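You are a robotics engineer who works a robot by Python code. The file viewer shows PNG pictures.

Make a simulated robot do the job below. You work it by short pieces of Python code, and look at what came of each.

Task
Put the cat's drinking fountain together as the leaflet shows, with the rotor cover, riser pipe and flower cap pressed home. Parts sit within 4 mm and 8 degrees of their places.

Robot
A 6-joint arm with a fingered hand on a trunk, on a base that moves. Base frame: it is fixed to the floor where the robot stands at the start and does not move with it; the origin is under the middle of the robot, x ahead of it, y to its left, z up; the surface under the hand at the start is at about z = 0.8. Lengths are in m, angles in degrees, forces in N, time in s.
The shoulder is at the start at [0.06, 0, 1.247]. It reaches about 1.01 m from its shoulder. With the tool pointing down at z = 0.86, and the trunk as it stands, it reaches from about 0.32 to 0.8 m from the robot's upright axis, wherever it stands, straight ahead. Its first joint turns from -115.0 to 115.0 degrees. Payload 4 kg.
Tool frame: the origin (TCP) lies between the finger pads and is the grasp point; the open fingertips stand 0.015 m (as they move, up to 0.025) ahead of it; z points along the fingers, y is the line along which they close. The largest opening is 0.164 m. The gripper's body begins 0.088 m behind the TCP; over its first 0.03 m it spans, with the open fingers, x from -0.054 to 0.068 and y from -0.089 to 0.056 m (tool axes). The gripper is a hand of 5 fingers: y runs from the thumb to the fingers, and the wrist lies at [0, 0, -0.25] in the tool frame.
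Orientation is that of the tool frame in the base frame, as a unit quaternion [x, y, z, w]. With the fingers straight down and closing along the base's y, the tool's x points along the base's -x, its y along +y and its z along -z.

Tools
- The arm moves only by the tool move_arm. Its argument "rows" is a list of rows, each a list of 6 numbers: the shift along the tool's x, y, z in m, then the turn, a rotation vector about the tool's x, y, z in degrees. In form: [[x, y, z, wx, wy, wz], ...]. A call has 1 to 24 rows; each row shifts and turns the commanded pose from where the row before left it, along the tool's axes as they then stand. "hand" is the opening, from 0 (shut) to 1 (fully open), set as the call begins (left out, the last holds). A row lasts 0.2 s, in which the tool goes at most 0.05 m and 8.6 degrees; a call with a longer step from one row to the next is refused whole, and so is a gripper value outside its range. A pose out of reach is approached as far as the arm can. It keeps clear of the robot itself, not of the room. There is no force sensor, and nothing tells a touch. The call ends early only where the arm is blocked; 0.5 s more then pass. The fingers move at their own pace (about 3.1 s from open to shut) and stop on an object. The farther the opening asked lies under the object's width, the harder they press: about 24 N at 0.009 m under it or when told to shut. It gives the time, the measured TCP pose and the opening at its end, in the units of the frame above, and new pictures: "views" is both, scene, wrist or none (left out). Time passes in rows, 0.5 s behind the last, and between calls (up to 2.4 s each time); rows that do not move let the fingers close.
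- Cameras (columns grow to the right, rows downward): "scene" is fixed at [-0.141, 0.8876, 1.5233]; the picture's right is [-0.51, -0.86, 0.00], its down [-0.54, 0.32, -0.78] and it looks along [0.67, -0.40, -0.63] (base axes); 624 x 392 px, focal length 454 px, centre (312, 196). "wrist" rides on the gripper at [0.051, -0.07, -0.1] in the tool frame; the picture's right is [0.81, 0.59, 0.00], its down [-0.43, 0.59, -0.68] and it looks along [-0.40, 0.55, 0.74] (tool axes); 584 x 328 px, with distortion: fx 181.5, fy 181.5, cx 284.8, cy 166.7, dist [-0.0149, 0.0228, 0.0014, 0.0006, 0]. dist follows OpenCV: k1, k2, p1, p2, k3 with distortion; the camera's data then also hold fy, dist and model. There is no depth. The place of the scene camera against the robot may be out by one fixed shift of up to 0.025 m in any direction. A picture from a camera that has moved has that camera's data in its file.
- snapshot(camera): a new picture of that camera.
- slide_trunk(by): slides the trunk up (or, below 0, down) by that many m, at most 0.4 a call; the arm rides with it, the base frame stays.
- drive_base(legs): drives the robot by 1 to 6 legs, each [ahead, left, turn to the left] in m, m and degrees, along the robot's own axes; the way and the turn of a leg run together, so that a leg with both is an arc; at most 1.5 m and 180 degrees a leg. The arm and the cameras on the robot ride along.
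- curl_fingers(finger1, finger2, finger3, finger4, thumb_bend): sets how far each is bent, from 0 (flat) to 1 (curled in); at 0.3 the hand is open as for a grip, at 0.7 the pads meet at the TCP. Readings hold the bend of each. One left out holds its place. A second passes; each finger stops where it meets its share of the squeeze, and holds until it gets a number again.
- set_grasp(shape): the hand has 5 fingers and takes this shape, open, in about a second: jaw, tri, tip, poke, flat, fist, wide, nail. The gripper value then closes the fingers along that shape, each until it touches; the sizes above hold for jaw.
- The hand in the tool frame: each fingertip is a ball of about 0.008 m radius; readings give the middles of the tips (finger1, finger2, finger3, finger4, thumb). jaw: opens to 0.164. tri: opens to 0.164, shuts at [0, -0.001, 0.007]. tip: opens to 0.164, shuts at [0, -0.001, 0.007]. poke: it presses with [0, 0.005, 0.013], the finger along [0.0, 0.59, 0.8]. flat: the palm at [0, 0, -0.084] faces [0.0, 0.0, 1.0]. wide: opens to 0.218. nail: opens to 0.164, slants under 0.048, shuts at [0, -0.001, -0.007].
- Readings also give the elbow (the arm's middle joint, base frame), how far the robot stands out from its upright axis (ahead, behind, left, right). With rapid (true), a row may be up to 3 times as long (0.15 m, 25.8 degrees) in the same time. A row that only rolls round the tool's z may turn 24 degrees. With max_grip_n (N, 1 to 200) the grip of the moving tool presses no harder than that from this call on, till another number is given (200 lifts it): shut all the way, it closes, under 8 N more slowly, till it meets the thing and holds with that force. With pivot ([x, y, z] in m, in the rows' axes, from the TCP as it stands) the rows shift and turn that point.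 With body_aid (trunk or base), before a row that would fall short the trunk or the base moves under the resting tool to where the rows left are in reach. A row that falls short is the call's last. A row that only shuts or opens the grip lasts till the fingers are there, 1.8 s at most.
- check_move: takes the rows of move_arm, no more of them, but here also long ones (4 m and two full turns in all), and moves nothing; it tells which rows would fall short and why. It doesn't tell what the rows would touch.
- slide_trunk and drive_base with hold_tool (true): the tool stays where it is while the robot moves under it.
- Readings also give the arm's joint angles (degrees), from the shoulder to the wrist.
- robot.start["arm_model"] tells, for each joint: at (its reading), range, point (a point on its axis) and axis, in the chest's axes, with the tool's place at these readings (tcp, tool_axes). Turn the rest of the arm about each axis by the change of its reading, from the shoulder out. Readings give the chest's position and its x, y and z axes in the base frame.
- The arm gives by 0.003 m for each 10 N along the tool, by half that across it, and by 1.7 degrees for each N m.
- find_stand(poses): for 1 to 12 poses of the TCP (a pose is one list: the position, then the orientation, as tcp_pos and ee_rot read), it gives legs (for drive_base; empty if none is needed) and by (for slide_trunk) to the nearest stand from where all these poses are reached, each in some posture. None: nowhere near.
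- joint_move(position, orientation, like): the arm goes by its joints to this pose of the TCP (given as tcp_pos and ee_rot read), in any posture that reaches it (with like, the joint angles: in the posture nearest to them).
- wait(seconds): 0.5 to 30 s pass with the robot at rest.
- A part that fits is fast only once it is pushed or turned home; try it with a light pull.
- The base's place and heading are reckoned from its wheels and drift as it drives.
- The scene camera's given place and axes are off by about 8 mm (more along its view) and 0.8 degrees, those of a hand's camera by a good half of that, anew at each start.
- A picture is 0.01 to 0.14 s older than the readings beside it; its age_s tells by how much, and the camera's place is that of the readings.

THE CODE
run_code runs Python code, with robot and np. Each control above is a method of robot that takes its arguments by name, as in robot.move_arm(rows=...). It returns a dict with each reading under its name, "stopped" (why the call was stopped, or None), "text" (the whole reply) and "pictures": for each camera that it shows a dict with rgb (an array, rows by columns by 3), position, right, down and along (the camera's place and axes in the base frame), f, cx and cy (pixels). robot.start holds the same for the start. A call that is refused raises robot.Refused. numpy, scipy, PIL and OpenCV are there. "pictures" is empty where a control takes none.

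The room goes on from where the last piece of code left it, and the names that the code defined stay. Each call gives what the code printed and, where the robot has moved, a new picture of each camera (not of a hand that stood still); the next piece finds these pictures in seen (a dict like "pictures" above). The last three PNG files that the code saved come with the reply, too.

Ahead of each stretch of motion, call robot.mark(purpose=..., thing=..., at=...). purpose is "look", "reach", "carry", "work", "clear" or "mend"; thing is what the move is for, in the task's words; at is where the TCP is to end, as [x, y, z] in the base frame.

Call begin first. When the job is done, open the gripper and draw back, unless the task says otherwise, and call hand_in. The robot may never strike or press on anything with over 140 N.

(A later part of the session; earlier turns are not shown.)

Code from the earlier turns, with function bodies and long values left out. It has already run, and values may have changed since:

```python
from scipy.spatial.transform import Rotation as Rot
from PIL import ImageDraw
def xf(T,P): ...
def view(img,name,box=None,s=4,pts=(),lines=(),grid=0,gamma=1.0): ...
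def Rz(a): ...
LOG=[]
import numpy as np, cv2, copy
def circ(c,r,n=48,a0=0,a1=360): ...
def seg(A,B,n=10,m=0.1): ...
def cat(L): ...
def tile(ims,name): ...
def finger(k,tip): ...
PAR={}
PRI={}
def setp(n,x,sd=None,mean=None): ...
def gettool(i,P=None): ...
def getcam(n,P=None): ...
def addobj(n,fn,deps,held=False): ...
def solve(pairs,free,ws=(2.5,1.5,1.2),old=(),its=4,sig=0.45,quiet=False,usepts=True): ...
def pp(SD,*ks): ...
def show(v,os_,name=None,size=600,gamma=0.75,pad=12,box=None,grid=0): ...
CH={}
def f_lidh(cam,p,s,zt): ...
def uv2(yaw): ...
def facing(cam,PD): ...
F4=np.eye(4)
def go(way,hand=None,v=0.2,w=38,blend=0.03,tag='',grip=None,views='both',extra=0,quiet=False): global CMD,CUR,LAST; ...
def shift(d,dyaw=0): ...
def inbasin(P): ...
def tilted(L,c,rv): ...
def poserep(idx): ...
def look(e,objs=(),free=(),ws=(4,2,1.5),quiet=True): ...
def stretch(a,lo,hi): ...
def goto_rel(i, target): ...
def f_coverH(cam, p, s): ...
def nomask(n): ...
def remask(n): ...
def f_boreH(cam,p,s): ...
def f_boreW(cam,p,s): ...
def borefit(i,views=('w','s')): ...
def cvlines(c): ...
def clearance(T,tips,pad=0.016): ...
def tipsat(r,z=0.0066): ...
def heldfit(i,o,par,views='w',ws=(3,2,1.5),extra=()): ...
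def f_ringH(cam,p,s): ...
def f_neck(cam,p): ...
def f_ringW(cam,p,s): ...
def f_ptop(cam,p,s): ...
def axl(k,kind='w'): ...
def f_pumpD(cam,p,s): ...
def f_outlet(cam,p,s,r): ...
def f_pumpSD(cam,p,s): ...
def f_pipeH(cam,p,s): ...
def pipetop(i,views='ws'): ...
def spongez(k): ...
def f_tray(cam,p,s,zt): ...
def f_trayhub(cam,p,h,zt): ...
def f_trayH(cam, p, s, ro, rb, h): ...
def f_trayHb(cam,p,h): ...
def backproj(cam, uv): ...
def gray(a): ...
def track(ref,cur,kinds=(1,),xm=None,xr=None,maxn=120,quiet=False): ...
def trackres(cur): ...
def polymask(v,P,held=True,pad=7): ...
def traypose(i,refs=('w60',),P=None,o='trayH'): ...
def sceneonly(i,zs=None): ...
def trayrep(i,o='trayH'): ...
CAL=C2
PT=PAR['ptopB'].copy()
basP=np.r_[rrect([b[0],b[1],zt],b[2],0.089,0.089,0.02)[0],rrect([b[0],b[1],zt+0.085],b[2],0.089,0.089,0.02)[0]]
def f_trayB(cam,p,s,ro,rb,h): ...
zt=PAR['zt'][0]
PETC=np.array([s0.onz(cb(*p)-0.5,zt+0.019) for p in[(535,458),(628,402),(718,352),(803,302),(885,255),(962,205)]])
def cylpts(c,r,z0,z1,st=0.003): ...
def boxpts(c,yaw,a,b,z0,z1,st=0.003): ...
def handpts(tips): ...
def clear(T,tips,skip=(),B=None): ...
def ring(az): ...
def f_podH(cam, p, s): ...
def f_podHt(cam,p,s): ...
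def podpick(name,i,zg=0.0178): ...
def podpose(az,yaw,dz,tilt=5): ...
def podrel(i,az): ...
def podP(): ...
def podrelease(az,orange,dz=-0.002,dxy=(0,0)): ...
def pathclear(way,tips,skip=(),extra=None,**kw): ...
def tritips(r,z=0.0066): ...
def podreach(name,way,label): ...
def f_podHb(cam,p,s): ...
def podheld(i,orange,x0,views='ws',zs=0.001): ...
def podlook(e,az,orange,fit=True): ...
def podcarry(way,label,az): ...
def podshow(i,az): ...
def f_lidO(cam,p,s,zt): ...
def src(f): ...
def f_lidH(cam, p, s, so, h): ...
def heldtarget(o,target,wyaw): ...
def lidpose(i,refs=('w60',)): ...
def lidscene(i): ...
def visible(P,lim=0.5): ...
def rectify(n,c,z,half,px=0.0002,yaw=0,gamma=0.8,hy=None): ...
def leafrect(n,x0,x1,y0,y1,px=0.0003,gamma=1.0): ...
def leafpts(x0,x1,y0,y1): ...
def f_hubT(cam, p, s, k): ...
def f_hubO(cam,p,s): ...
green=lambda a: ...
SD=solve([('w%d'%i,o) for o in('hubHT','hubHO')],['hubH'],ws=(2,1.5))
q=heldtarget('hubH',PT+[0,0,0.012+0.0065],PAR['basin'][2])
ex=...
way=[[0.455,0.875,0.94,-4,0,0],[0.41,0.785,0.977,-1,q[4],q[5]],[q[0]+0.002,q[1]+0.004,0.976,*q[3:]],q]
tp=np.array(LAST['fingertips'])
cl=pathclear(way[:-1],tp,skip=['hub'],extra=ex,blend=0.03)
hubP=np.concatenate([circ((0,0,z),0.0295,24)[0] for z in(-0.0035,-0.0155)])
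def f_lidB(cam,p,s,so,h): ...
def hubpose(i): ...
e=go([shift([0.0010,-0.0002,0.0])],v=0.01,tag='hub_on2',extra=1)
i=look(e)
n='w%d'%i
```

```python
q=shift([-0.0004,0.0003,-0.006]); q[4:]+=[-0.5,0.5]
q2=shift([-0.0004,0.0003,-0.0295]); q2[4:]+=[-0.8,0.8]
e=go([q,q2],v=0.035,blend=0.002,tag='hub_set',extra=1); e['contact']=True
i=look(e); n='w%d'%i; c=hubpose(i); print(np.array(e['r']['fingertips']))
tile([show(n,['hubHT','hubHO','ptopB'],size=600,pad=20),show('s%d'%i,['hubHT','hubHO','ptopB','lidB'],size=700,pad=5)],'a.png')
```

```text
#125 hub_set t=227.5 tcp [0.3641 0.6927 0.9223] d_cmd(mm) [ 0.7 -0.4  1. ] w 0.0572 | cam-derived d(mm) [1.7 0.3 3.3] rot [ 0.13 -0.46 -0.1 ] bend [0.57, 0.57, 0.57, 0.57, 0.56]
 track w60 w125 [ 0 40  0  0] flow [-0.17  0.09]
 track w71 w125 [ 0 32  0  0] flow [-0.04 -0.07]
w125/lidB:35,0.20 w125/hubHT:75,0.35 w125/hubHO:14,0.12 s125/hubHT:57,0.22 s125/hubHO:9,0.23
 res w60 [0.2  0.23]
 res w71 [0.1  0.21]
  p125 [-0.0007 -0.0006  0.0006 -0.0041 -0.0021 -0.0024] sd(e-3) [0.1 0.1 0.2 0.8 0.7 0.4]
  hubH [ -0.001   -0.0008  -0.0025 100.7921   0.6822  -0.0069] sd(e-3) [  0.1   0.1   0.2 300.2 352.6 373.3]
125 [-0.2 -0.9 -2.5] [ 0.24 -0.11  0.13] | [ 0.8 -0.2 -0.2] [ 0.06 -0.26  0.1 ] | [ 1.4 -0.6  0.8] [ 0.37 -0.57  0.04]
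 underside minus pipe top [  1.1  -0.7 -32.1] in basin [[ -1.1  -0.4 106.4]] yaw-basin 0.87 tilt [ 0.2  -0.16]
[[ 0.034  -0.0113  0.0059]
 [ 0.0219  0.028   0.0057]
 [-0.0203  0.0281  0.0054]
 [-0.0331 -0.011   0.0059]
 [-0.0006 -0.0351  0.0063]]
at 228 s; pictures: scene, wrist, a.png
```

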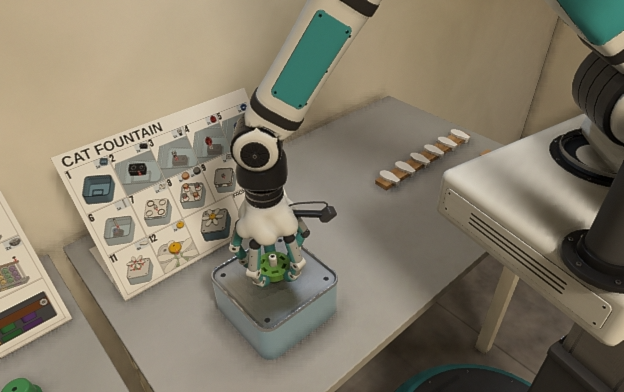

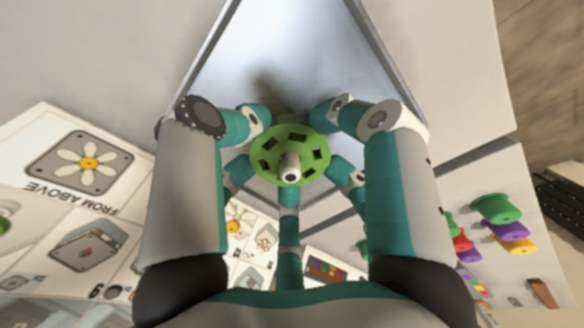

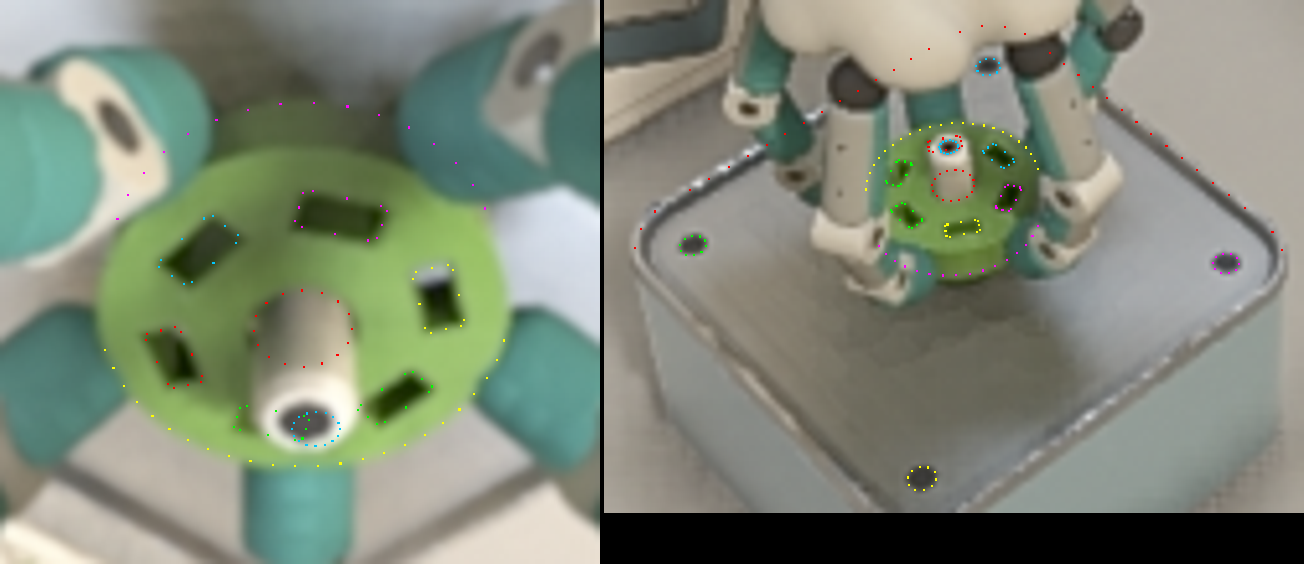

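```python
for k in range(72,107):
    r=LOG[k]['r']; t=np.array(r['fingertips']); print(k,LOG[k]['tag'],round(r['time'],1),'w',r['width'],r['bend'],t[0],t[3])
for rr in (0.02,0.026,0.03):
    print(rr,(finger(4,tipsat(rr)[4])*1e3).round(1).tolist())
P=np.array(PETC)[:,:2]; print(P)
ims=[]
for n in ['w76','w73','w3','w2']:
    ims.append(rectify(n,P.mean(0),zt+0.019,0.055,0.0004,11.5,hy=0.2))
ims.append(rectify('s0',P.mean(0),zt+0.019,0.055,0.0004,11.5,hy=0.2))
tile(ims,'a.png')
```

```text
72 tri 130.1 w 0.1551 [0.11, 0.31, 0.31, 0.11, 0.32] [ 0.1085 -0.0348 -0.0059] [-0.107  -0.0352 -0.0059]
73 or2_above 134.6 w 0.0554 [0.0, 0.57, 0.57, 0.0, 0.57] [ 0.113  -0.0365 -0.0107] [-0.1126 -0.0369 -0.0113]
74 or2_down 135.9 w 0.0554 [0.0, 0.57, 0.57, 0.0, 0.57] [ 0.113  -0.0365 -0.0107] [-0.1126 -0.0369 -0.0113]
75 or2_grip 137.6 w 0.0393 [0.14, 0.61, 0.6, 0.15, 0.61] [ 0.1029 -0.0327 -0.0022] [-0.1009 -0.0334 -0.0009]
76 or2_lift 139.0 w 0.0398 [0.23, 0.61, 0.6, 0.18, 0.61] [ 0.0933 -0.0297  0.0033] [-0.0966 -0.0325  0.0022]
77 or2_over 144.4 w 0.0401 [0.27, 0.61, 0.6, 0.17, 0.6] [ 0.0904 -0.0298  0.005 ] [-0.0994 -0.0315  0.0007]
78 or2_low 145.7 w 0.0407 [0.27, 0.61, 0.6, 0.17, 0.6] [ 0.0904 -0.0298  0.005 ] [-0.0994 -0.0315  0.0007]
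79 pod_set 146.2 w 0.0411 [0.27, 0.61, 0.6, 0.17, 0.6] [ 0.0904 -0.0298  0.005 ] [-0.0994 -0.0315  0.0007]
80 pod_open 147.7 w 0.0467 [0.19, 0.59, 0.59, 0.15, 0.58] [ 0.0991 -0.0323 -0.0003] [-0.101  -0.0329 -0.0013]
81 pod_left 149.4 w 0.056 [0.0, 0.56, 0.56, 0.11, 0.56] [ 0.1116 -0.0359 -0.0091] [-0.1055 -0.0341 -0.005 ]
82 bl1_above 152.5 w 0.056 [0.0, 0.56, 0.56, 0.11, 0.56] [ 0.1116 -0.0359 -0.0091] [-0.1055 -0.0341 -0.005 ]
83 bl1_down 153.9 w 0.056 [0.0, 0.56, 0.56, 0.11, 0.56] [ 0.1116 -0.0359 -0.0091] [-0.1055 -0.0341 -0.005 ]
84 bl1_grip 155.6 w 0.0404 [0.16, 0.61, 0.61, 0.15, 0.6] [ 0.0998 -0.0325  0.0006] [-0.1017 -0.033  -0.001 ]
85 pod_over 159.2 w 0.0397 [0.17, 0.61, 0.61, 0.17, 0.6] [ 0.0988 -0.0323 -0.0002] [-0.099  -0.0323 -0.0001]
86 bl1_low 160.6 w 0.0416 [0.17, 0.61, 0.61, 0.17, 0.6] [ 0.0988 -0.0323 -0.0002] [-0.099  -0.0323 -0.0001]
87 pod_set 160.8 w 0.0415 [0.17, 0.61, 0.61, 0.17, 0.6] [ 0.0988 -0.0323 -0.0002] [-0.099  -0.0323 -0.0001]
88 pod_open 162.3 w 0.0476 [0.09, 0.59, 0.59, 0.0, 0.58] [ 0.1092 -0.0364 -0.0079] [-0.111  -0.0359 -0.0087]
89 pod_left 163.9 w 0.0569 [0.0, 0.57, 0.56, 0.0, 0.56] [ 0.1126 -0.037  -0.0108] [-0.113  -0.0375 -0.0102]
90 or1_above 168.3 w 0.0569 [0.0, 0.57, 0.56, 0.0, 0.56] [ 0.1126 -0.037  -0.0108] [-0.113  -0.0375 -0.0102]
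91 or1_down 169.8 w 0.0569 [0.0, 0.57, 0.56, 0.0, 0.56] [ 0.1126 -0.037  -0.0108] [-0.113  -0.0375 -0.0102]
92 or1_grip 171.9 w 0.041 [0.22, 0.61, 0.61, 0.17, 0.6] [ 0.0952 -0.0309  0.0017] [-0.1005 -0.0334  0.0001]
93 pod_over 177.0 w 0.0411 [0.26, 0.61, 0.61, 0.17, 0.6] [ 0.0912 -0.0292  0.0052] [-0.1005 -0.0334  0.0001]
94 or1_low 178.1 w 0.0413 [0.26, 0.61, 0.61, 0.17, 0.6] [ 0.0912 -0.0292  0.0052] [-0.1005 -0.0334  0.0001]
95 pod_set 178.7 w 0.0421 [0.26, 0.62, 0.61, 0.17, 0.59] [ 0.0912 -0.0292  0.0052] [-0.1005 -0.0334  0.0001]
96 pod_open 180.0 w 0.0482 [0.26, 0.62, 0.6, 0.17, 0.58] [ 0.0912 -0.0292  0.0052] [-0.1005 -0.0334  0.0001]
97 pod_left 181.7 w 0.0573 [0.08, 0.56, 0.57, 0.01, 0.56] [ 0.1098 -0.0354 -0.0077] [-0.1097 -0.0361 -0.0087]
98 bl2_above 184.3 w 0.0573 [0.05, 0.56, 0.57, 0.01, 0.56] [ 0.1097 -0.0347 -0.0075] [-0.1097 -0.0361 -0.0087]
99 bl2_down 185.6 w 0.0573 [0.05, 0.56, 0.57, 0.01, 0.56] [ 0.1097 -0.0347 -0.0075] [-0.1097 -0.0361 -0.0087]
100 bl2_grip 187.3 w 0.0404 [0.13, 0.6, 0.61, 0.15, 0.6] [ 0.1047 -0.0341 -0.0032] [-0.1015 -0.0332 -0.0003]
101 pod_over 190.7 w 0.0401 [0.16, 0.6, 0.61, 0.18, 0.6] [ 0.1006 -0.0325  0.0002] [-0.0984 -0.0323  0.0005]
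102 bl2_low 192.1 w 0.04 [0.16, 0.6, 0.61, 0.18, 0.6] [ 0.1006 -0.0325  0.0002] [-0.0984 -0.0323  0.0005]
103 pod_set 192.6 w 0.0403 [0.16, 0.61, 0.61, 0.18, 0.6] [ 0.1006 -0.0325  0.0002] [-0.0984 -0.0323  0.0005]
104 pod_open 194.1 w 0.0462 [0.16, 0.57, 0.59, 0.19, 0.59] [ 0.1006 -0.0325  0.0002] [-0.0968 -0.0314  0.0021]
105 pod_left 195.8 w 0.0557 [0.0, 0.57, 0.57, 0.0, 0.57] [ 0.1105 -0.0361 -0.0089] [-0.112  -0.0364 -0.0108]
106 jaw 196.7 w 0.1569 [0.29, 0.31, 0.31, 0.29, 0.32] [ 0.0852 -0.028   0.0057] [-0.0857 -0.0278  0.0059]
0.02 [[-0.0, -46.0, -86.0], [-0.0, -48.5, -34.1], [-0.0, -33.7, -3.4], [-0.0, -20.0, 6.6]]
0.026 [[-0.0, -46.0, -86.0], [-0.0, -53.3, -34.5], [-0.0, -39.8, -3.3], [-0.0, -26.0, 6.6]]
0.03 [[-0.0, -46.0, -86.0], [-0.0, -56.2, -35.0], [-0.0, -43.8, -3.4], [-0.0, -30.0, 6.6]]
[[ 0.5676  0.2649]
 [ 0.5794  0.2043]
 [ 0.5888  0.1448]
 [ 0.5998  0.0842]
 [ 0.6102  0.0236]
 [ 0.6245 -0.0401]]
at 228 s; pictures: a.png
```

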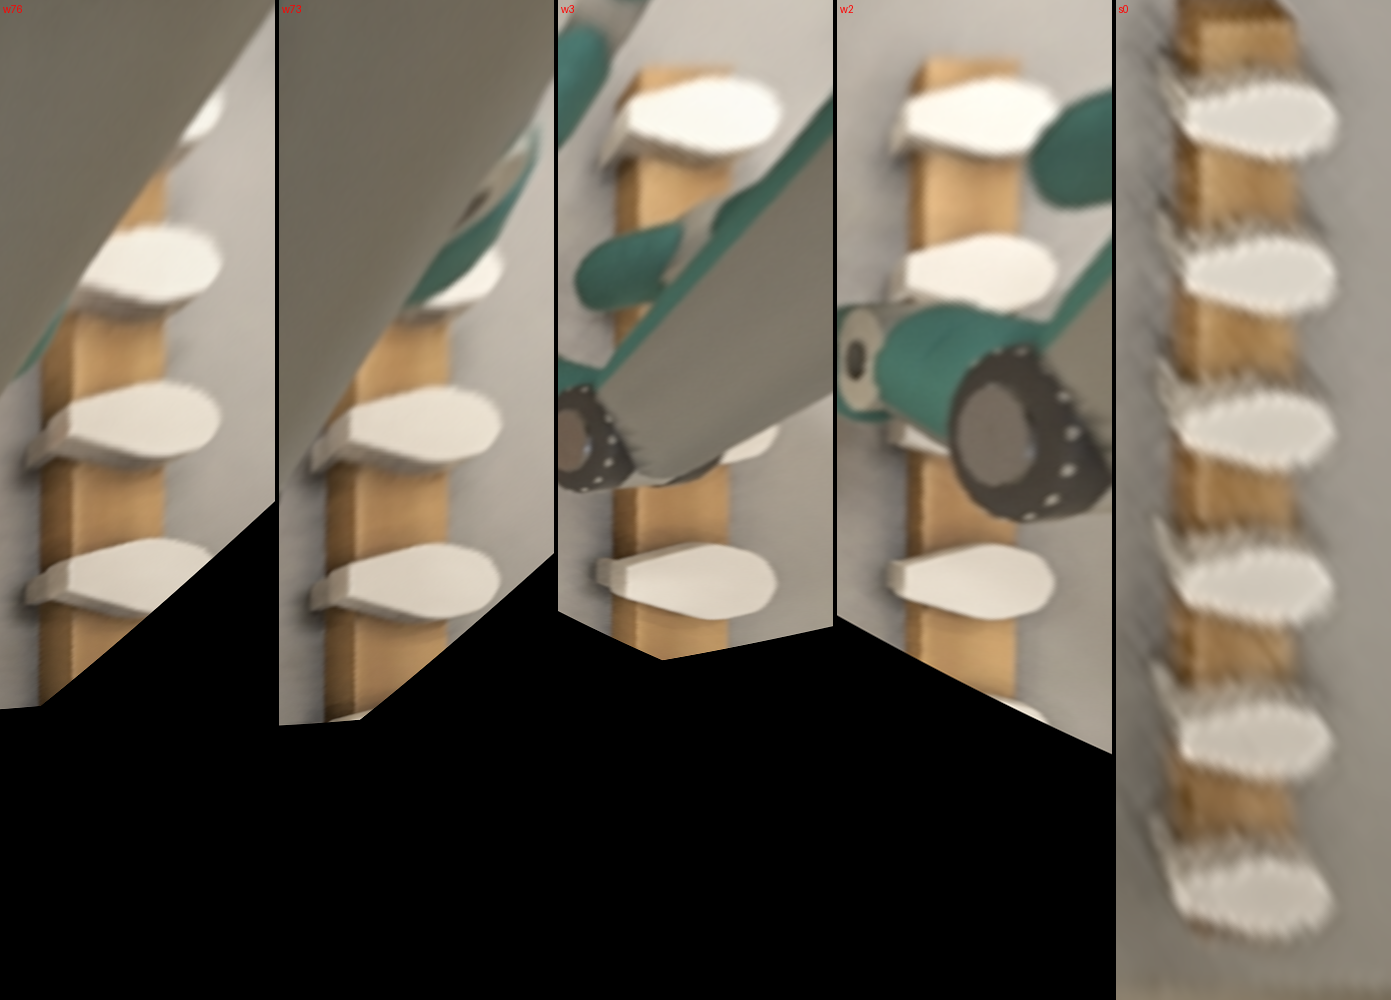

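```python
def petbox(k): 
    c=P[k]; return boxpts(c,11.5,0.035,0.018,zt,zt+0.02,0.01)
ims=[]
for k in range(6):
    vs=visible(petbox(k),0.7); print(k,vs[:8])
def crop(n,Pts,size=500,pad=5,gamma=1.0,lo=None,hi=None):
    c=getcam(n); U=c.proj(Pts); H,W=c.rgb.shape[:2]; box=(int(max(0,U[:,0].min()-pad)),int(max(0,U[:,1].min()-pad)),int(min(W,U[:,0].max()+pad)),int(min(H,U[:,1].max()+pad)))
    im=view(c.rgb if lo is None else stretch(c.rgb,lo,hi).astype(np.uint8),None,box,size/max(box[2]-box[0],box[3]-box[1]),gamma=gamma); ImageDraw.Draw(im).text((3,3),n+str(box),fill=(255,0,0)); return im
tile([crop('w76',np.r_[petbox(2),petbox(3)],700),crop('w3',petbox(3),500),crop('w3',petbox(0),400)],'a.png')
tile([crop('w90',np.r_[petbox(2),petbox(3),petbox(4)],700),crop('w61',np.r_[petbox(0),petbox(1)],500)],'b.png')
```

```text
0 [('w97', np.float64(0.537), np.float64(0.85), 45), ('w3', np.float64(0.253), np.float64(0.79), 39), ('w2', np.float64(0.308), np.float64(0.9), 32), ('w51', np.float64(0.438), np.float64(0.79), 24), ('w0', np.float64(0.463), np.float64(1.0), 22), ('w1', np.float64(0.462), np.float64(1.0), 22), ('w49', np.float64(0.452), np.float64(0.91), 22), ('w52', np.float64(0.453), np.float64(0.8), 22)]
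1 [('w2', np.float64(0.284), np.float64(0.71), 37), ('w1', np.float64(0.442), np.float64(1.0), 24), ('w0', np.float64(0.442), np.float64(1.0), 23)]
2 [('w5', np.float64(0.183), np.float64(0.78), 67), ('w76', np.float64(0.252), np.float64(1.0), 60), ('w73', np.float64(0.26), np.float64(0.87), 55), ('w98', np.float64(0.403), np.float64(0.74), 36), ('w0', np.float64(0.429), np.float64(1.0), 26), ('w1', np.float64(0.429), np.float64(1.0), 25)]
3 [('w76', np.float64(0.229), np.float64(0.81), 93), ('w3', np.float64(0.206), np.float64(1.0), 92), ('w73', np.float64(0.237), np.float64(0.97), 80), ('w2', np.float64(0.272), np.float64(0.91), 58), ('w90', np.float64(0.231), np.float64(0.79), 39), ('w98', np.float64(0.461), np.float64(0.99), 34), ('w0', np.float64(0.424), np.float64(1.0), 28), ('w1', np.float64(0.424), np.float64(1.0), 28)]
4 [('w0', np.float64(0.428), np.float64(0.91), 33), ('w1', np.float64(0.428), np.float64(0.91), 33), ('w98', np.float64(0.519), np.float64(1.0), 32)]
5 [('w52', np.float64(0.28), np.float64(0.82), 38), ('w98', np.float64(0.582), np.float64(1.0), 30)]
at 228 s; pictures: a.png, b.png
```

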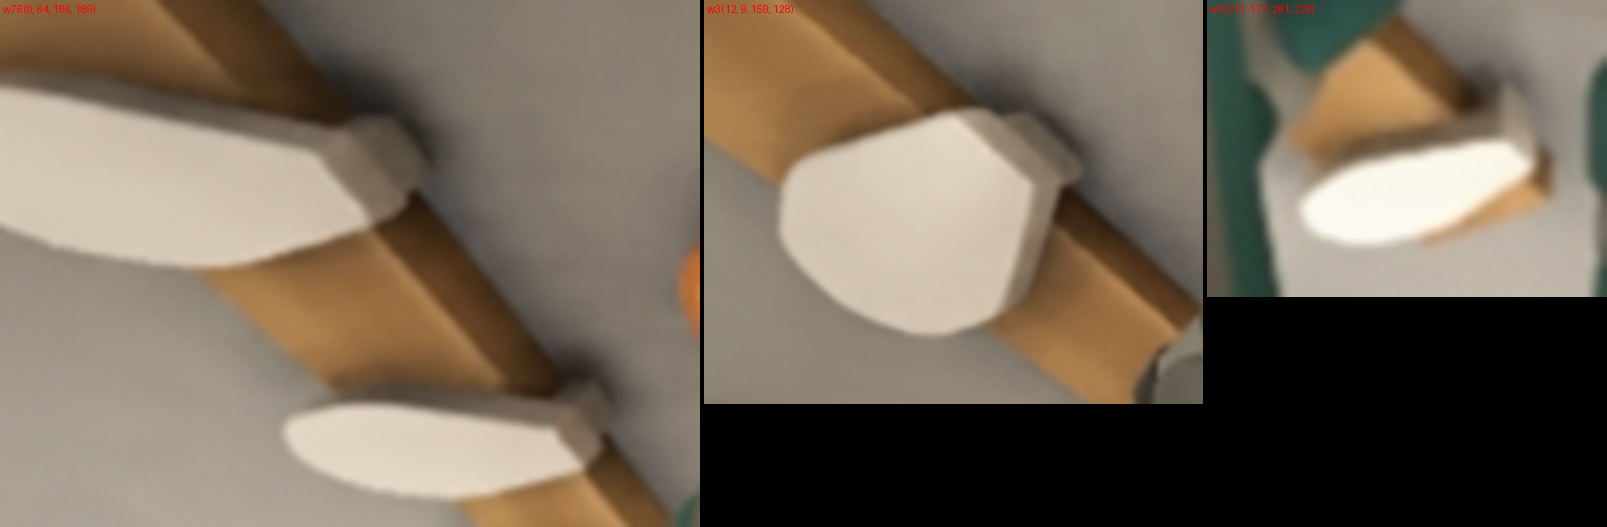

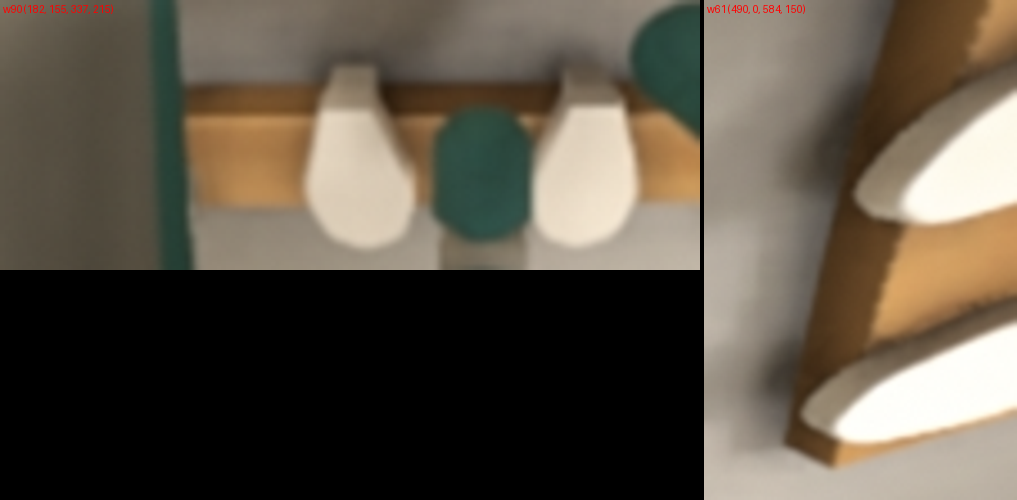

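```python
from scipy.interpolate import CubicSpline
def petout(s,n=40):
    # s: L, w0, x1, w1, x2, w2 (widest), x3, w3, x4, w4 ; polygon, counter-clockwise, narrow end at x=0
    xs=np.array([0,0.4,0.52,0.65,0.78,0.88,0.96,1.0])*s[0]; ws=np.r_[s[1:8],0]
    R=np.c_[xs,-ws]; Lf=np.c_[xs,ws][::-1][1:]; return np.r_[R,Lf]
def polyc(Q,z,per=3,close=True):
    Ls=[]; n=len(Q)
    for a in range(n if close else n-1):
        A,B=Q[a],Q[(a+1)%n]; m=max(1,int(round(np.linalg.norm(B-A)/0.0035))) if per is None else per[a] if hasattr(per,'__len__') else per
        Ls.append(seg([*A,z],[*B,z],m,0.5/m if m>1 else 0.5))
    return cat(Ls)
PER=[7,2,2,2,2,2,2,2,2,2,2,2,2,7,4]
def petR(p): return Rot.from_rotvec([p[4],p[5],0],degrees=True).as_matrix()@Rz(p[3])
def f_pet(cam,p,s,t):
    # p: middle of the narrow end's top edge, yaw, tilt; t: thickness
    R=petR(p); Q=petout(s); top=polyc(Q,0,PER); bot=polyc(Q,-t[0],PER)
    top,bot=[(m[0]@R.T+p[:3],m[1]@R.T) for m in (top,bot)]
    f=facing(cam,bot); ok=f>0.25; ok[-4:]=False
    return [top+(-1,np.ones(len(f),bool)),bot+(-1,ok)]
def f_petT(cam,p,s,t): return f_pet(cam,p,s,t)[:1]
def f_petB(cam,p,s,t): return f_pet(cam,p,s,t)[1:]
def f_tab(cam,p,t):
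    # t: thickness, tab x0, x1, half width, depth
    R=petR(p); z0=-t[0]; z1=-t[0]-t[4]; L=[]
    C=[(t[1],-t[3]),(t[2],-t[3]),(t[2],t[3]),(t[1],t[3])]
    for k in range(4):
        L.append(seg([*C[k],z1],[*C[(k+1)%4],z1],4,0.15)); L.append(seg([*C[k],z0],[*C[k],z1],4,0.2))
    return [(m[0]@R.T+p[:3],m[1]@R.T,0) for m in L]
setp('petS',[0.060,0.007,0.0135,0.0148,0.015,0.0135,0.0105,0.006],[0.003]+[0.002]*7); setp('petT',[0.008,0.0005,0.005,0.005,0.009],[0.003,0.002,0.002,0.002,0.003])
u,v=uv2(11.5); setp('petZ',[zt+0.019],[0.003])
for k in range(6):
    c=np.r_[P[k],zt+0.019]-u*0.027; c[:2]=(np.r_[P[3],0]-u*0.027+v*0.0618*(3-k))[:2]
    setp('pet%d'%k,[*c,11.5,0,0],[0.004,0.004,1e-8,4,1e-8,1e-8])
    def mk(f):
        return lambda cam,p,s,t,z:f(cam,np.r_[p[:2],z[0],p[3:]],s,t)
    addobj('petT%d'%k,mk(f_petT),['pet%d'%k,'petS','petT','petZ']); addobj('petB%d'%k,mk(f_petB),['pet%d'%k,'petS','petT','petZ'])
    addobj('tab%d'%k,lambda cam,p,t,z:f_tab(cam,np.r_[p[:2],z[0],p[3:]],t),['pet%d'%k,'petT','petZ'])
    CH['petT%d'%k]=lambda a:a[...,2]*1.0; CH['petB%d'%k]=lambda a:a[...,2]*1.0-0.6*a[...,0]
import inspect; 
tile([show(n,['petT%d'%k,'petB%d'%k,'tab%d'%k],size=400,pad=8) for n,k in [('w3',3),('w76',2),('w73',3),('w90',3)]],'a.png')
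tile([show('s0',['petT%d'%k for k in range(6)],size=900,pad=8)],'b.png')
```

```text
at 228 s; pictures: a.png, b.png
```

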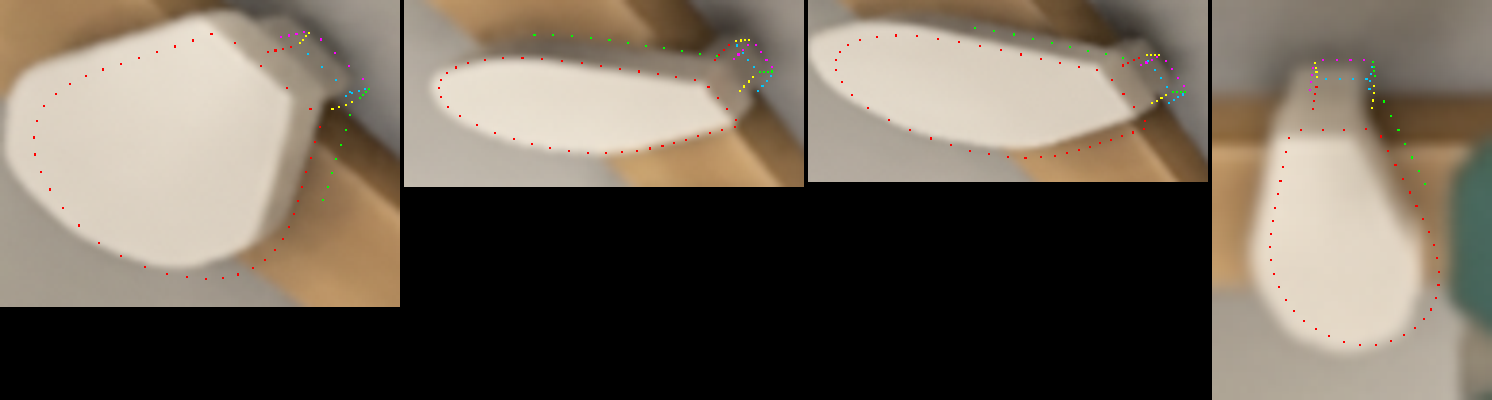

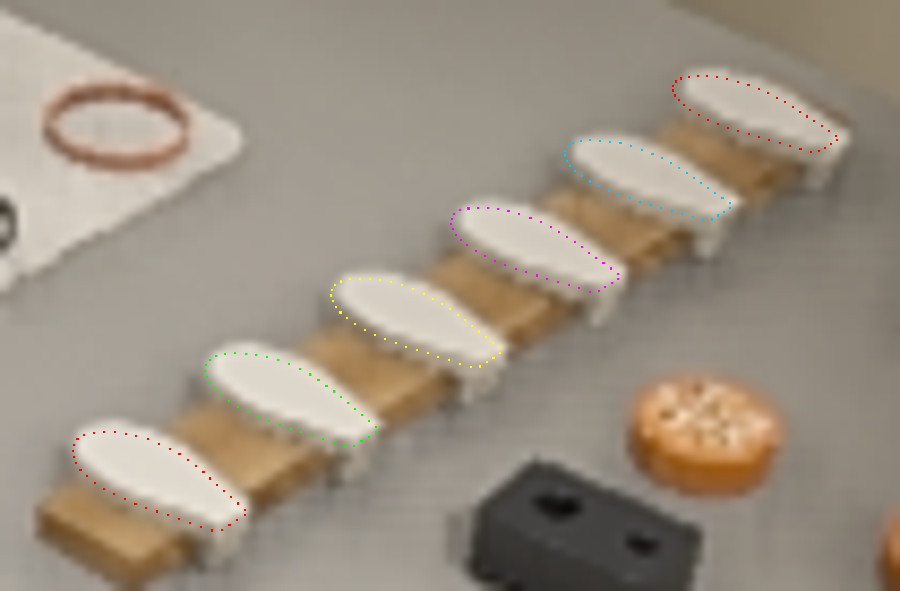

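```python
PAR['petZ'][0]=zt+0.0205
prs=[('s0','petT%d'%k) for k in range(6)]+[(n,'petT%d'%k) for n,k in [('w3',3),('w3',0),('w2',3),('w2',0),('w2',1),('w76',2),('w76',3),('w76',1),('w73',2),('w73',3),('w90',3),('w90',4),('w5',2),('w61',0),('w61',1)]]
SD=solve(prs,['pet%d'%k for k in range(6)]+['petZ'],ws=(4,3),quiet=True)
SD=solve(prs,['pet%d'%k for k in range(6)]+['petZ','petS','p76','p73','p90','p3','p2'],ws=(2.5,1.5,1.2),old=CAL); pp(SD); print(PAR['petZ']-zt)
tile([show(n,['petT%d'%k,'petB%d'%k,'tab%d'%k],size=400,pad=8) for n,k in [('w3',3),('w76',2),('w73',3),('w90',3)]],'a.png')
tile([show('s0',['petT%d'%k for k in range(6)],size=900,pad=8)],'b.png')
```

```text
s0/petT0:24,0.64 s0/petT1:21,0.35 s0/petT2:13,0.18 s0/petT3:21,0.42 s0/petT4:25,0.45 s0/petT5:23,0.28 w3/petT3:0,0.00 w3/petT0:15,0.19 w2/petT3:1,0.11 w2/petT0:13,0.20 w2/petT1:3,0.31 w76/petT2:2,0.15 w76/petT3:0,0.00 w76/petT1:0,0.00 w73/petT2:0,0.00 w73/petT3:3,0.05 w90/petT3:1,0.69 w90/petT4:0,0.00 w5/petT2:2,0.21 w61/petT0:10,0.28 w61/petT1:1,0.17
  pet0 [ 0.5341  0.2725  0.8203 11.319   0.      0.    ] sd(e-3) [  0.4   0.5   0.  854.8   0.    0. ]
  pet1 [ 0.5487  0.2057  0.8203 13.8733  0.      0.    ] sd(e-3) [   0.8    1.1    0.  1709.5    0.     0. ]
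  pet2 [ 0.5652  0.1426  0.8203 11.5948  0.      0.    ] sd(e-3) [   0.5    0.6    0.  1217.5    0.     0. ]
  pet3 [ 0.5742  0.0817  0.8203 15.8894  0.      0.    ] sd(e-3) [  0.7   0.5   0.  973.9   0.    0. ]
  pet4 [ 0.5828  0.0251  0.8203 15.907   0.      0.    ] sd(e-3) [   0.9    1.2    0.  1952.3    0.     0. ]
  pet5 [ 0.5952 -0.0351  0.8203 19.6081  0.      0.    ] sd(e-3) [   1.1    1.3    0.  2338.8    0.     0. ]
  petZ [0.8145] sd(e-3) [0.2]
  petS [0.06   0.0061 0.0131 0.0129 0.0127 0.0144 0.0104 0.0045] sd(e-3) [0.5 0.4 0.5 0.6 0.7 0.6 0.6 0.8]
  p76 [-0.0001  0.0004 -0.0001 -0.0001 -0.0002 -0.0008] sd(e-3) [0.6 0.5 0.6 2.  1.9 1.9]
  p73 [-0.      0.0003  0.     -0.0002  0.0001 -0.0005] sd(e-3) [0.6 0.4 0.5 1.9 1.9 1.9]
  p90 [ 0.0003  0.0001  0.0001  0.      0.0003 -0.0002] sd(e-3) [0.5 0.6 0.6 2.  2.  2. ]
  p3 [ 0.0001 -0.0006 -0.0002 -0.0013 -0.      0.0015] sd(e-3) [0.1 0.2 0.2 1.  0.9 0.6]
  p2 [-0.0003 -0.0009 -0.0006 -0.0011  0.0013 -0.0009] sd(e-3) [0.1 0.2 0.2 0.9 0.8 0.4]
[0.0132]
at 228 s; pictures: a.png, b.png
```

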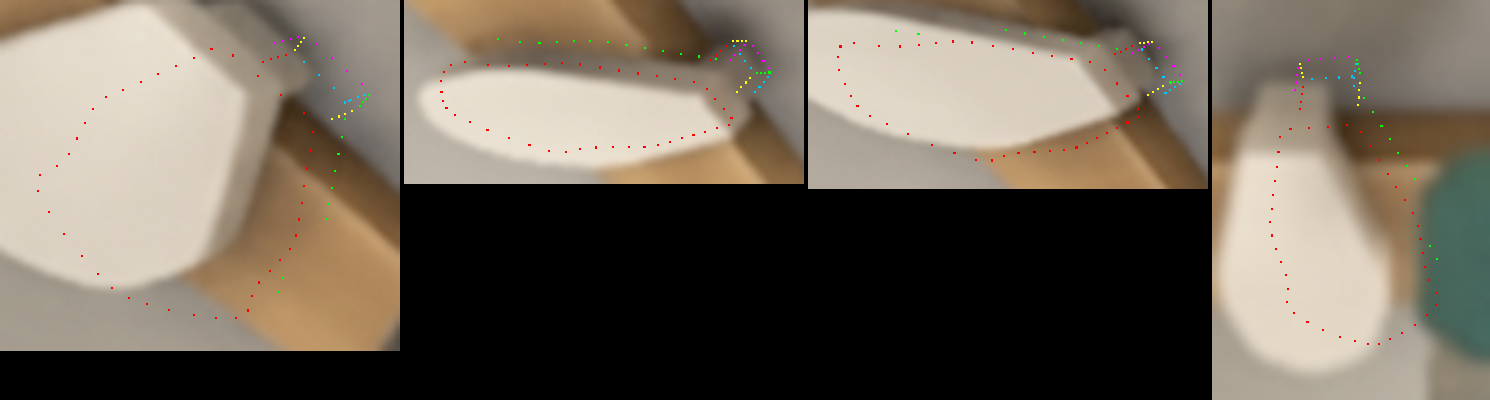

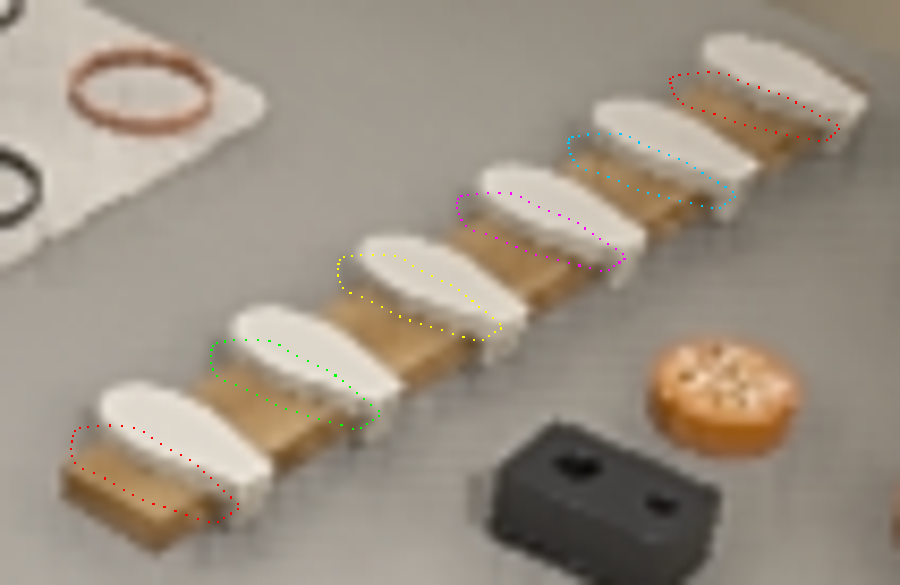

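```python
def f_pet(cam,p,s,t):
    # p: middle of the narrow end's top edge, yaw, tilt; t: thickness
    R=petR(p); Q=petout(s); top=polyc(Q,0,PER); bot=polyc(Q,-t[0],PER)
    top,bot=[(m[0]@R.T+p[:3],m[1]@R.T) for m in (top,bot)]
    f=facing(cam,bot); ok=f>0.25; ok[-4:]=False
    return [top+(1,np.ones(len(f),bool)),bot+(1,ok)]
for k in ['pet%d'%k for k in range(6)]+['petZ','petS']: PAR[k]=PRI[k][0].copy()
PAR['petZ'][0]=zt+0.0205
SD=solve(prs,['pet%d'%k for k in range(6)]+['petZ'],ws=(4,3),quiet=True)
SD=solve(prs,['pet%d'%k for k in range(6)]+['petZ','petS','p76','p73','p90','p3','p2'],ws=(2.5,1.5,1.2),old=CAL); pp(SD); print(PAR['petZ']-zt)
tile([show(n,['petT%d'%k,'petB%d'%k,'tab%d'%k],size=400,pad=8) for n,k in [('w3',3),('w76',2),('w73',3),('w90',3)]],'a.png')
tile([show('s0',['petT%d'%k for k in range(6)],size=900,pad=8)],'b.png')
```

```text
s0/petT0:42,0.08 s0/petT1:42,0.15 s0/petT2:42,0.16 s0/petT3:42,0.16 s0/petT4:42,0.08 s0/petT5:41,0.08 w3/petT3:42,0.15 w3/petT0:35,0.10 w2/petT3:42,0.11 w2/petT0:39,0.13 w2/petT1:31,0.09 w76/petT2:42,0.11 w76/petT3:29,0.16 w76/petT1:28,0.17 w73/petT2:42,0.11 w73/petT3:42,0.12 w90/petT3:41,0.09 w90/petT4:0,0.00 w5/petT2:42,0.12 w61/petT0:17,0.10 w61/petT1:10,0.18
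  pet0 [ 0.5379  0.2581  0.8203 11.2545  0.      0.    ] sd(e-3) [  0.2   0.2   0.  398.    0.    0. ]
  pet1 [ 0.5497  0.1976  0.8203 11.0729  0.      0.    ] sd(e-3) [  0.2   0.2   0.  376.8   0.    0. ]
  pet2 [ 0.5615  0.1372  0.8203 11.059   0.      0.    ] sd(e-3) [  0.2   0.1   0.  212.9   0.    0. ]
  pet3 [ 0.5735  0.0762  0.8203 11.1653  0.      0.    ] sd(e-3) [  0.1   0.1   0.  125.7   0.    0. ]
  pet4 [ 0.5847  0.0148  0.8203 11.4413  0.      0.    ] sd(e-3) [   0.5    0.8    0.  1466.5    0.     0. ]
  pet5 [ 0.5966 -0.0456  0.8203 10.3638  0.      0.    ] sd(e-3) [   0.7    0.9    0.  1519.7    0.     0. ]
  petZ [0.8213] sd(e-3) [0.1]
  petS [0.06   0.0064 0.013  0.0148 0.0147 0.0128 0.011  0.0063] sd(e-3) [0.2 0.1 0.1 0.1 0.1 0.1 0.1 0.2]
  p76 [ 0.0007 -0.0013 -0.0001  0.0001  0.0004  0.0031] sd(e-3) [0.3 0.3 0.4 1.6 1.4 1.4]
  p73 [ 0.0003 -0.0009 -0.0001  0.0007  0.0005  0.001 ] sd(e-3) [0.3 0.3 0.4 1.6 1.6 1.5]
  p90 [ 0.0005 -0.      0.0003 -0.0001  0.0004 -0.0003] sd(e-3) [0.4 0.4 0.4 1.9 1.9 1.9]
  p3 [-0.     -0.0004  0.0001 -0.0009 -0.0005  0.0019] sd(e-3) [0.1 0.1 0.1 0.9 0.5 0.5]
  p2 [-0.0002 -0.0008 -0.0004 -0.0012  0.0006 -0.0004] sd(e-3) [0.1 0.2 0.2 0.9 0.7 0.4]
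[0.02]
at 228 s; pictures: a.png, b.png
```

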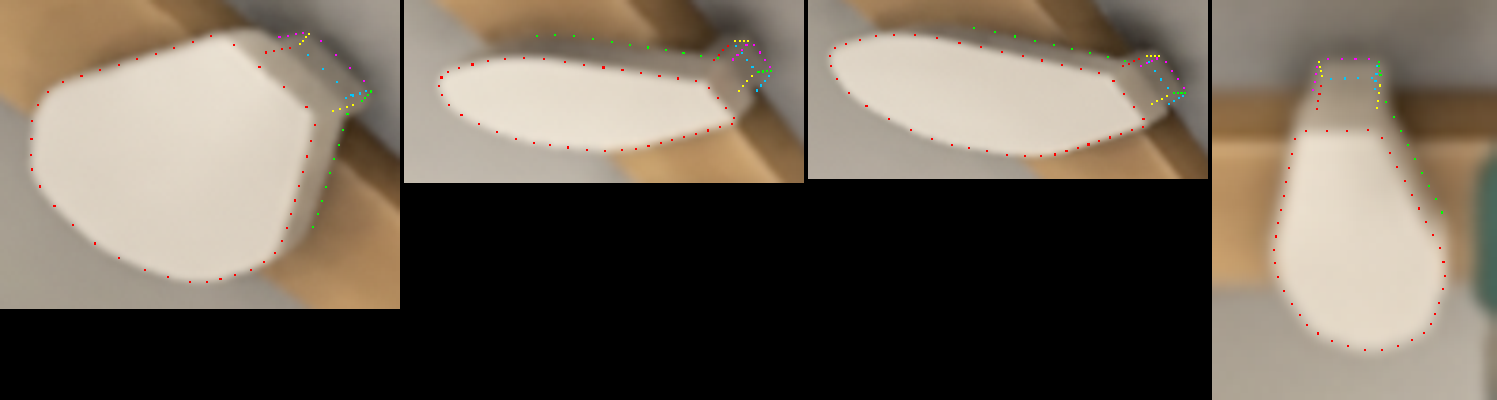

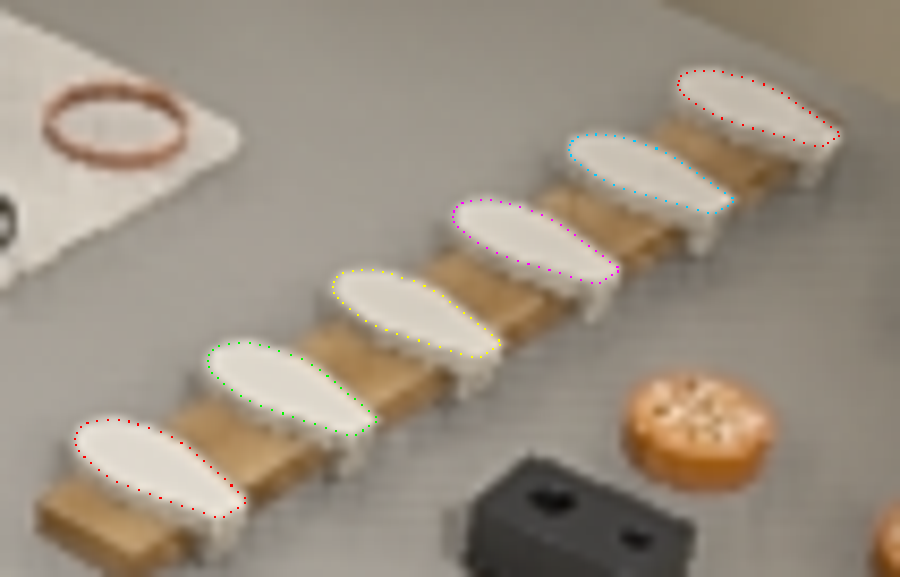

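```python
def f_tabV(cam,p,t):
    # only edges that stand against the background
    R=petR(p); z0=-t[0]; z1=-t[0]-t[4]; cl=(cam.pos-p[:3])@R; L=[]
    C=[(t[1],-t[3]),(t[2],-t[3]),(t[2],t[3]),(t[1],t[3])]
    vis=[cl[1]<-t[3],cl[0]>t[2],cl[1]>t[3],cl[0]<t[1]]
    for k in range(4):
        m=seg([*C[k],z1],[*C[(k+1)%4],z1],4,0.2); L.append(m+(vis[k],))
        m=seg([*C[k],z0],[*C[k],z1],4,0.25); 
        if vis[k]: m=(m[0],m[1])
        else: m=(m[0],-m[1])
        L.append(m+(vis[k]!=vis[k-1],))
    out=[]
    Q=petout(PAR['petS']); from matplotlib.path import Path
    for P_,D_,ok in L:
        s=(z0-P_[:,2])/(cl[2]-P_[:,2]); X=P_+(cl-P_)*s[:,None]
        hid=np.array([cv2.pointPolygonTest((Q*1e3).astype(np.float32),(float(x[0]*1e3),float(x[1]*1e3)),True)>-0.7 for x in X])
        out.append((P_@R.T+p[:3],D_@R.T,1,~hid&ok))
    return out
code=inspect.getsource(f_tabV).replace("; from matplotlib.path import Path",""); exec(code)
for k in range(6):
    addobj('tab%d'%k,lambda cam,p,t,z:f_tabV(cam,np.r_[p[:2],z[0],p[3:]],t),['pet%d'%k,'petT','petZ']); CH['tab%d'%k]=lambda a:100*np.log(a.mean(-1)+10)
tv=[('w3',3),('w3',0),('w2',3),('w76',2),('w76',3),('w73',2),('w73',3),('w90',3),('w5',2)]
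SD=solve([(n,'petB%d'%k) for n,k in tv+[('w61',0),('w61',1)]]+[(n,'tab%d'%k) for n,k in tv],['petT'],ws=(2,1.5,1.2)); pp(SD)
def f_rack(cam,r,p0,p5):
    u,v=uv2(11.15); A=np.r_[p0[:2],zt]; B=np.r_[p5[:2],zt]; L=[]; t=np.array([k+d for k in range(5) for d in (0.4,0.47,0.53,0.6)])/5
    M=A+(B-A)*t[:,None]; D=np.tile(-v,(len(M),1)); x=(cam.pos-A)@u
    return [(M+u*r[0]+[0,0,r[2]],D,0,np.ones(len(M),bool)),(M+u*r[1]+[0,0,r[2]],D,0,np.ones(len(M),bool)),(M+u*r[0],D,0,np.full(len(M),x<0)),(M+u*r[1],D,0,np.full(len(M),x>0.05))]
setp('rackS',[0.007,0.045,0.012],[0.003]*3); addobj('rack',f_rack,['rackS','pet0','pet5']); 
SD=solve([(n,'rack') for n in ['w3','w2','w76','w73','w90','w61']],['rackS'],ws=(2.5,1.5,1.2)); pp(SD)
tile([show(n,['petT%d'%k,'petB%d'%k,'tab%d'%k],size=400,pad=8) for n,k in [('w3',3),('w76',2),('w73',3),('w5',2)]],'a.png')
tile([show(n,['rack'],size=600,pad=8) for n in ['w3','w76']],'b.png')
```

```text
w3/petB3:9,0.62 w3/petB0:6,0.53 w2/petB3:0,0.00 w76/petB2:10,0.21 w76/petB3:9,0.26 w73/petB2:10,0.20 w73/petB3:9,0.23 w90/petB3:4,0.13 w5/petB2:7,0.19 w61/petB0:10,0.30 w61/petB1:8,0.52 w3/tab3:7,0.13 w3/tab0:7,0.23 w2/tab3:5,0.58 w76/tab2:12,0.30 w76/tab3:10,0.24 w73/tab2:15,0.08 w73/tab3:9,0.41 w90/tab3:14,0.12 w5/tab2:9,0.40
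  petT [0.0079 0.0023 0.0031 0.0057 0.0103] sd(e-3) [0.1 0.2 0.2 0.1 0.2]
w3/rack:12,0.28 w2/rack:13,1.09 w76/rack:14,0.10 w73/rack:14,0.13 w90/rack:19,0.09 w61/rack:1,0.16
  rackS [0.0103 0.0575 0.0058] sd(e-3) [0.1 0.3 0.2]
at 228 s; pictures: a.png, b.png
```

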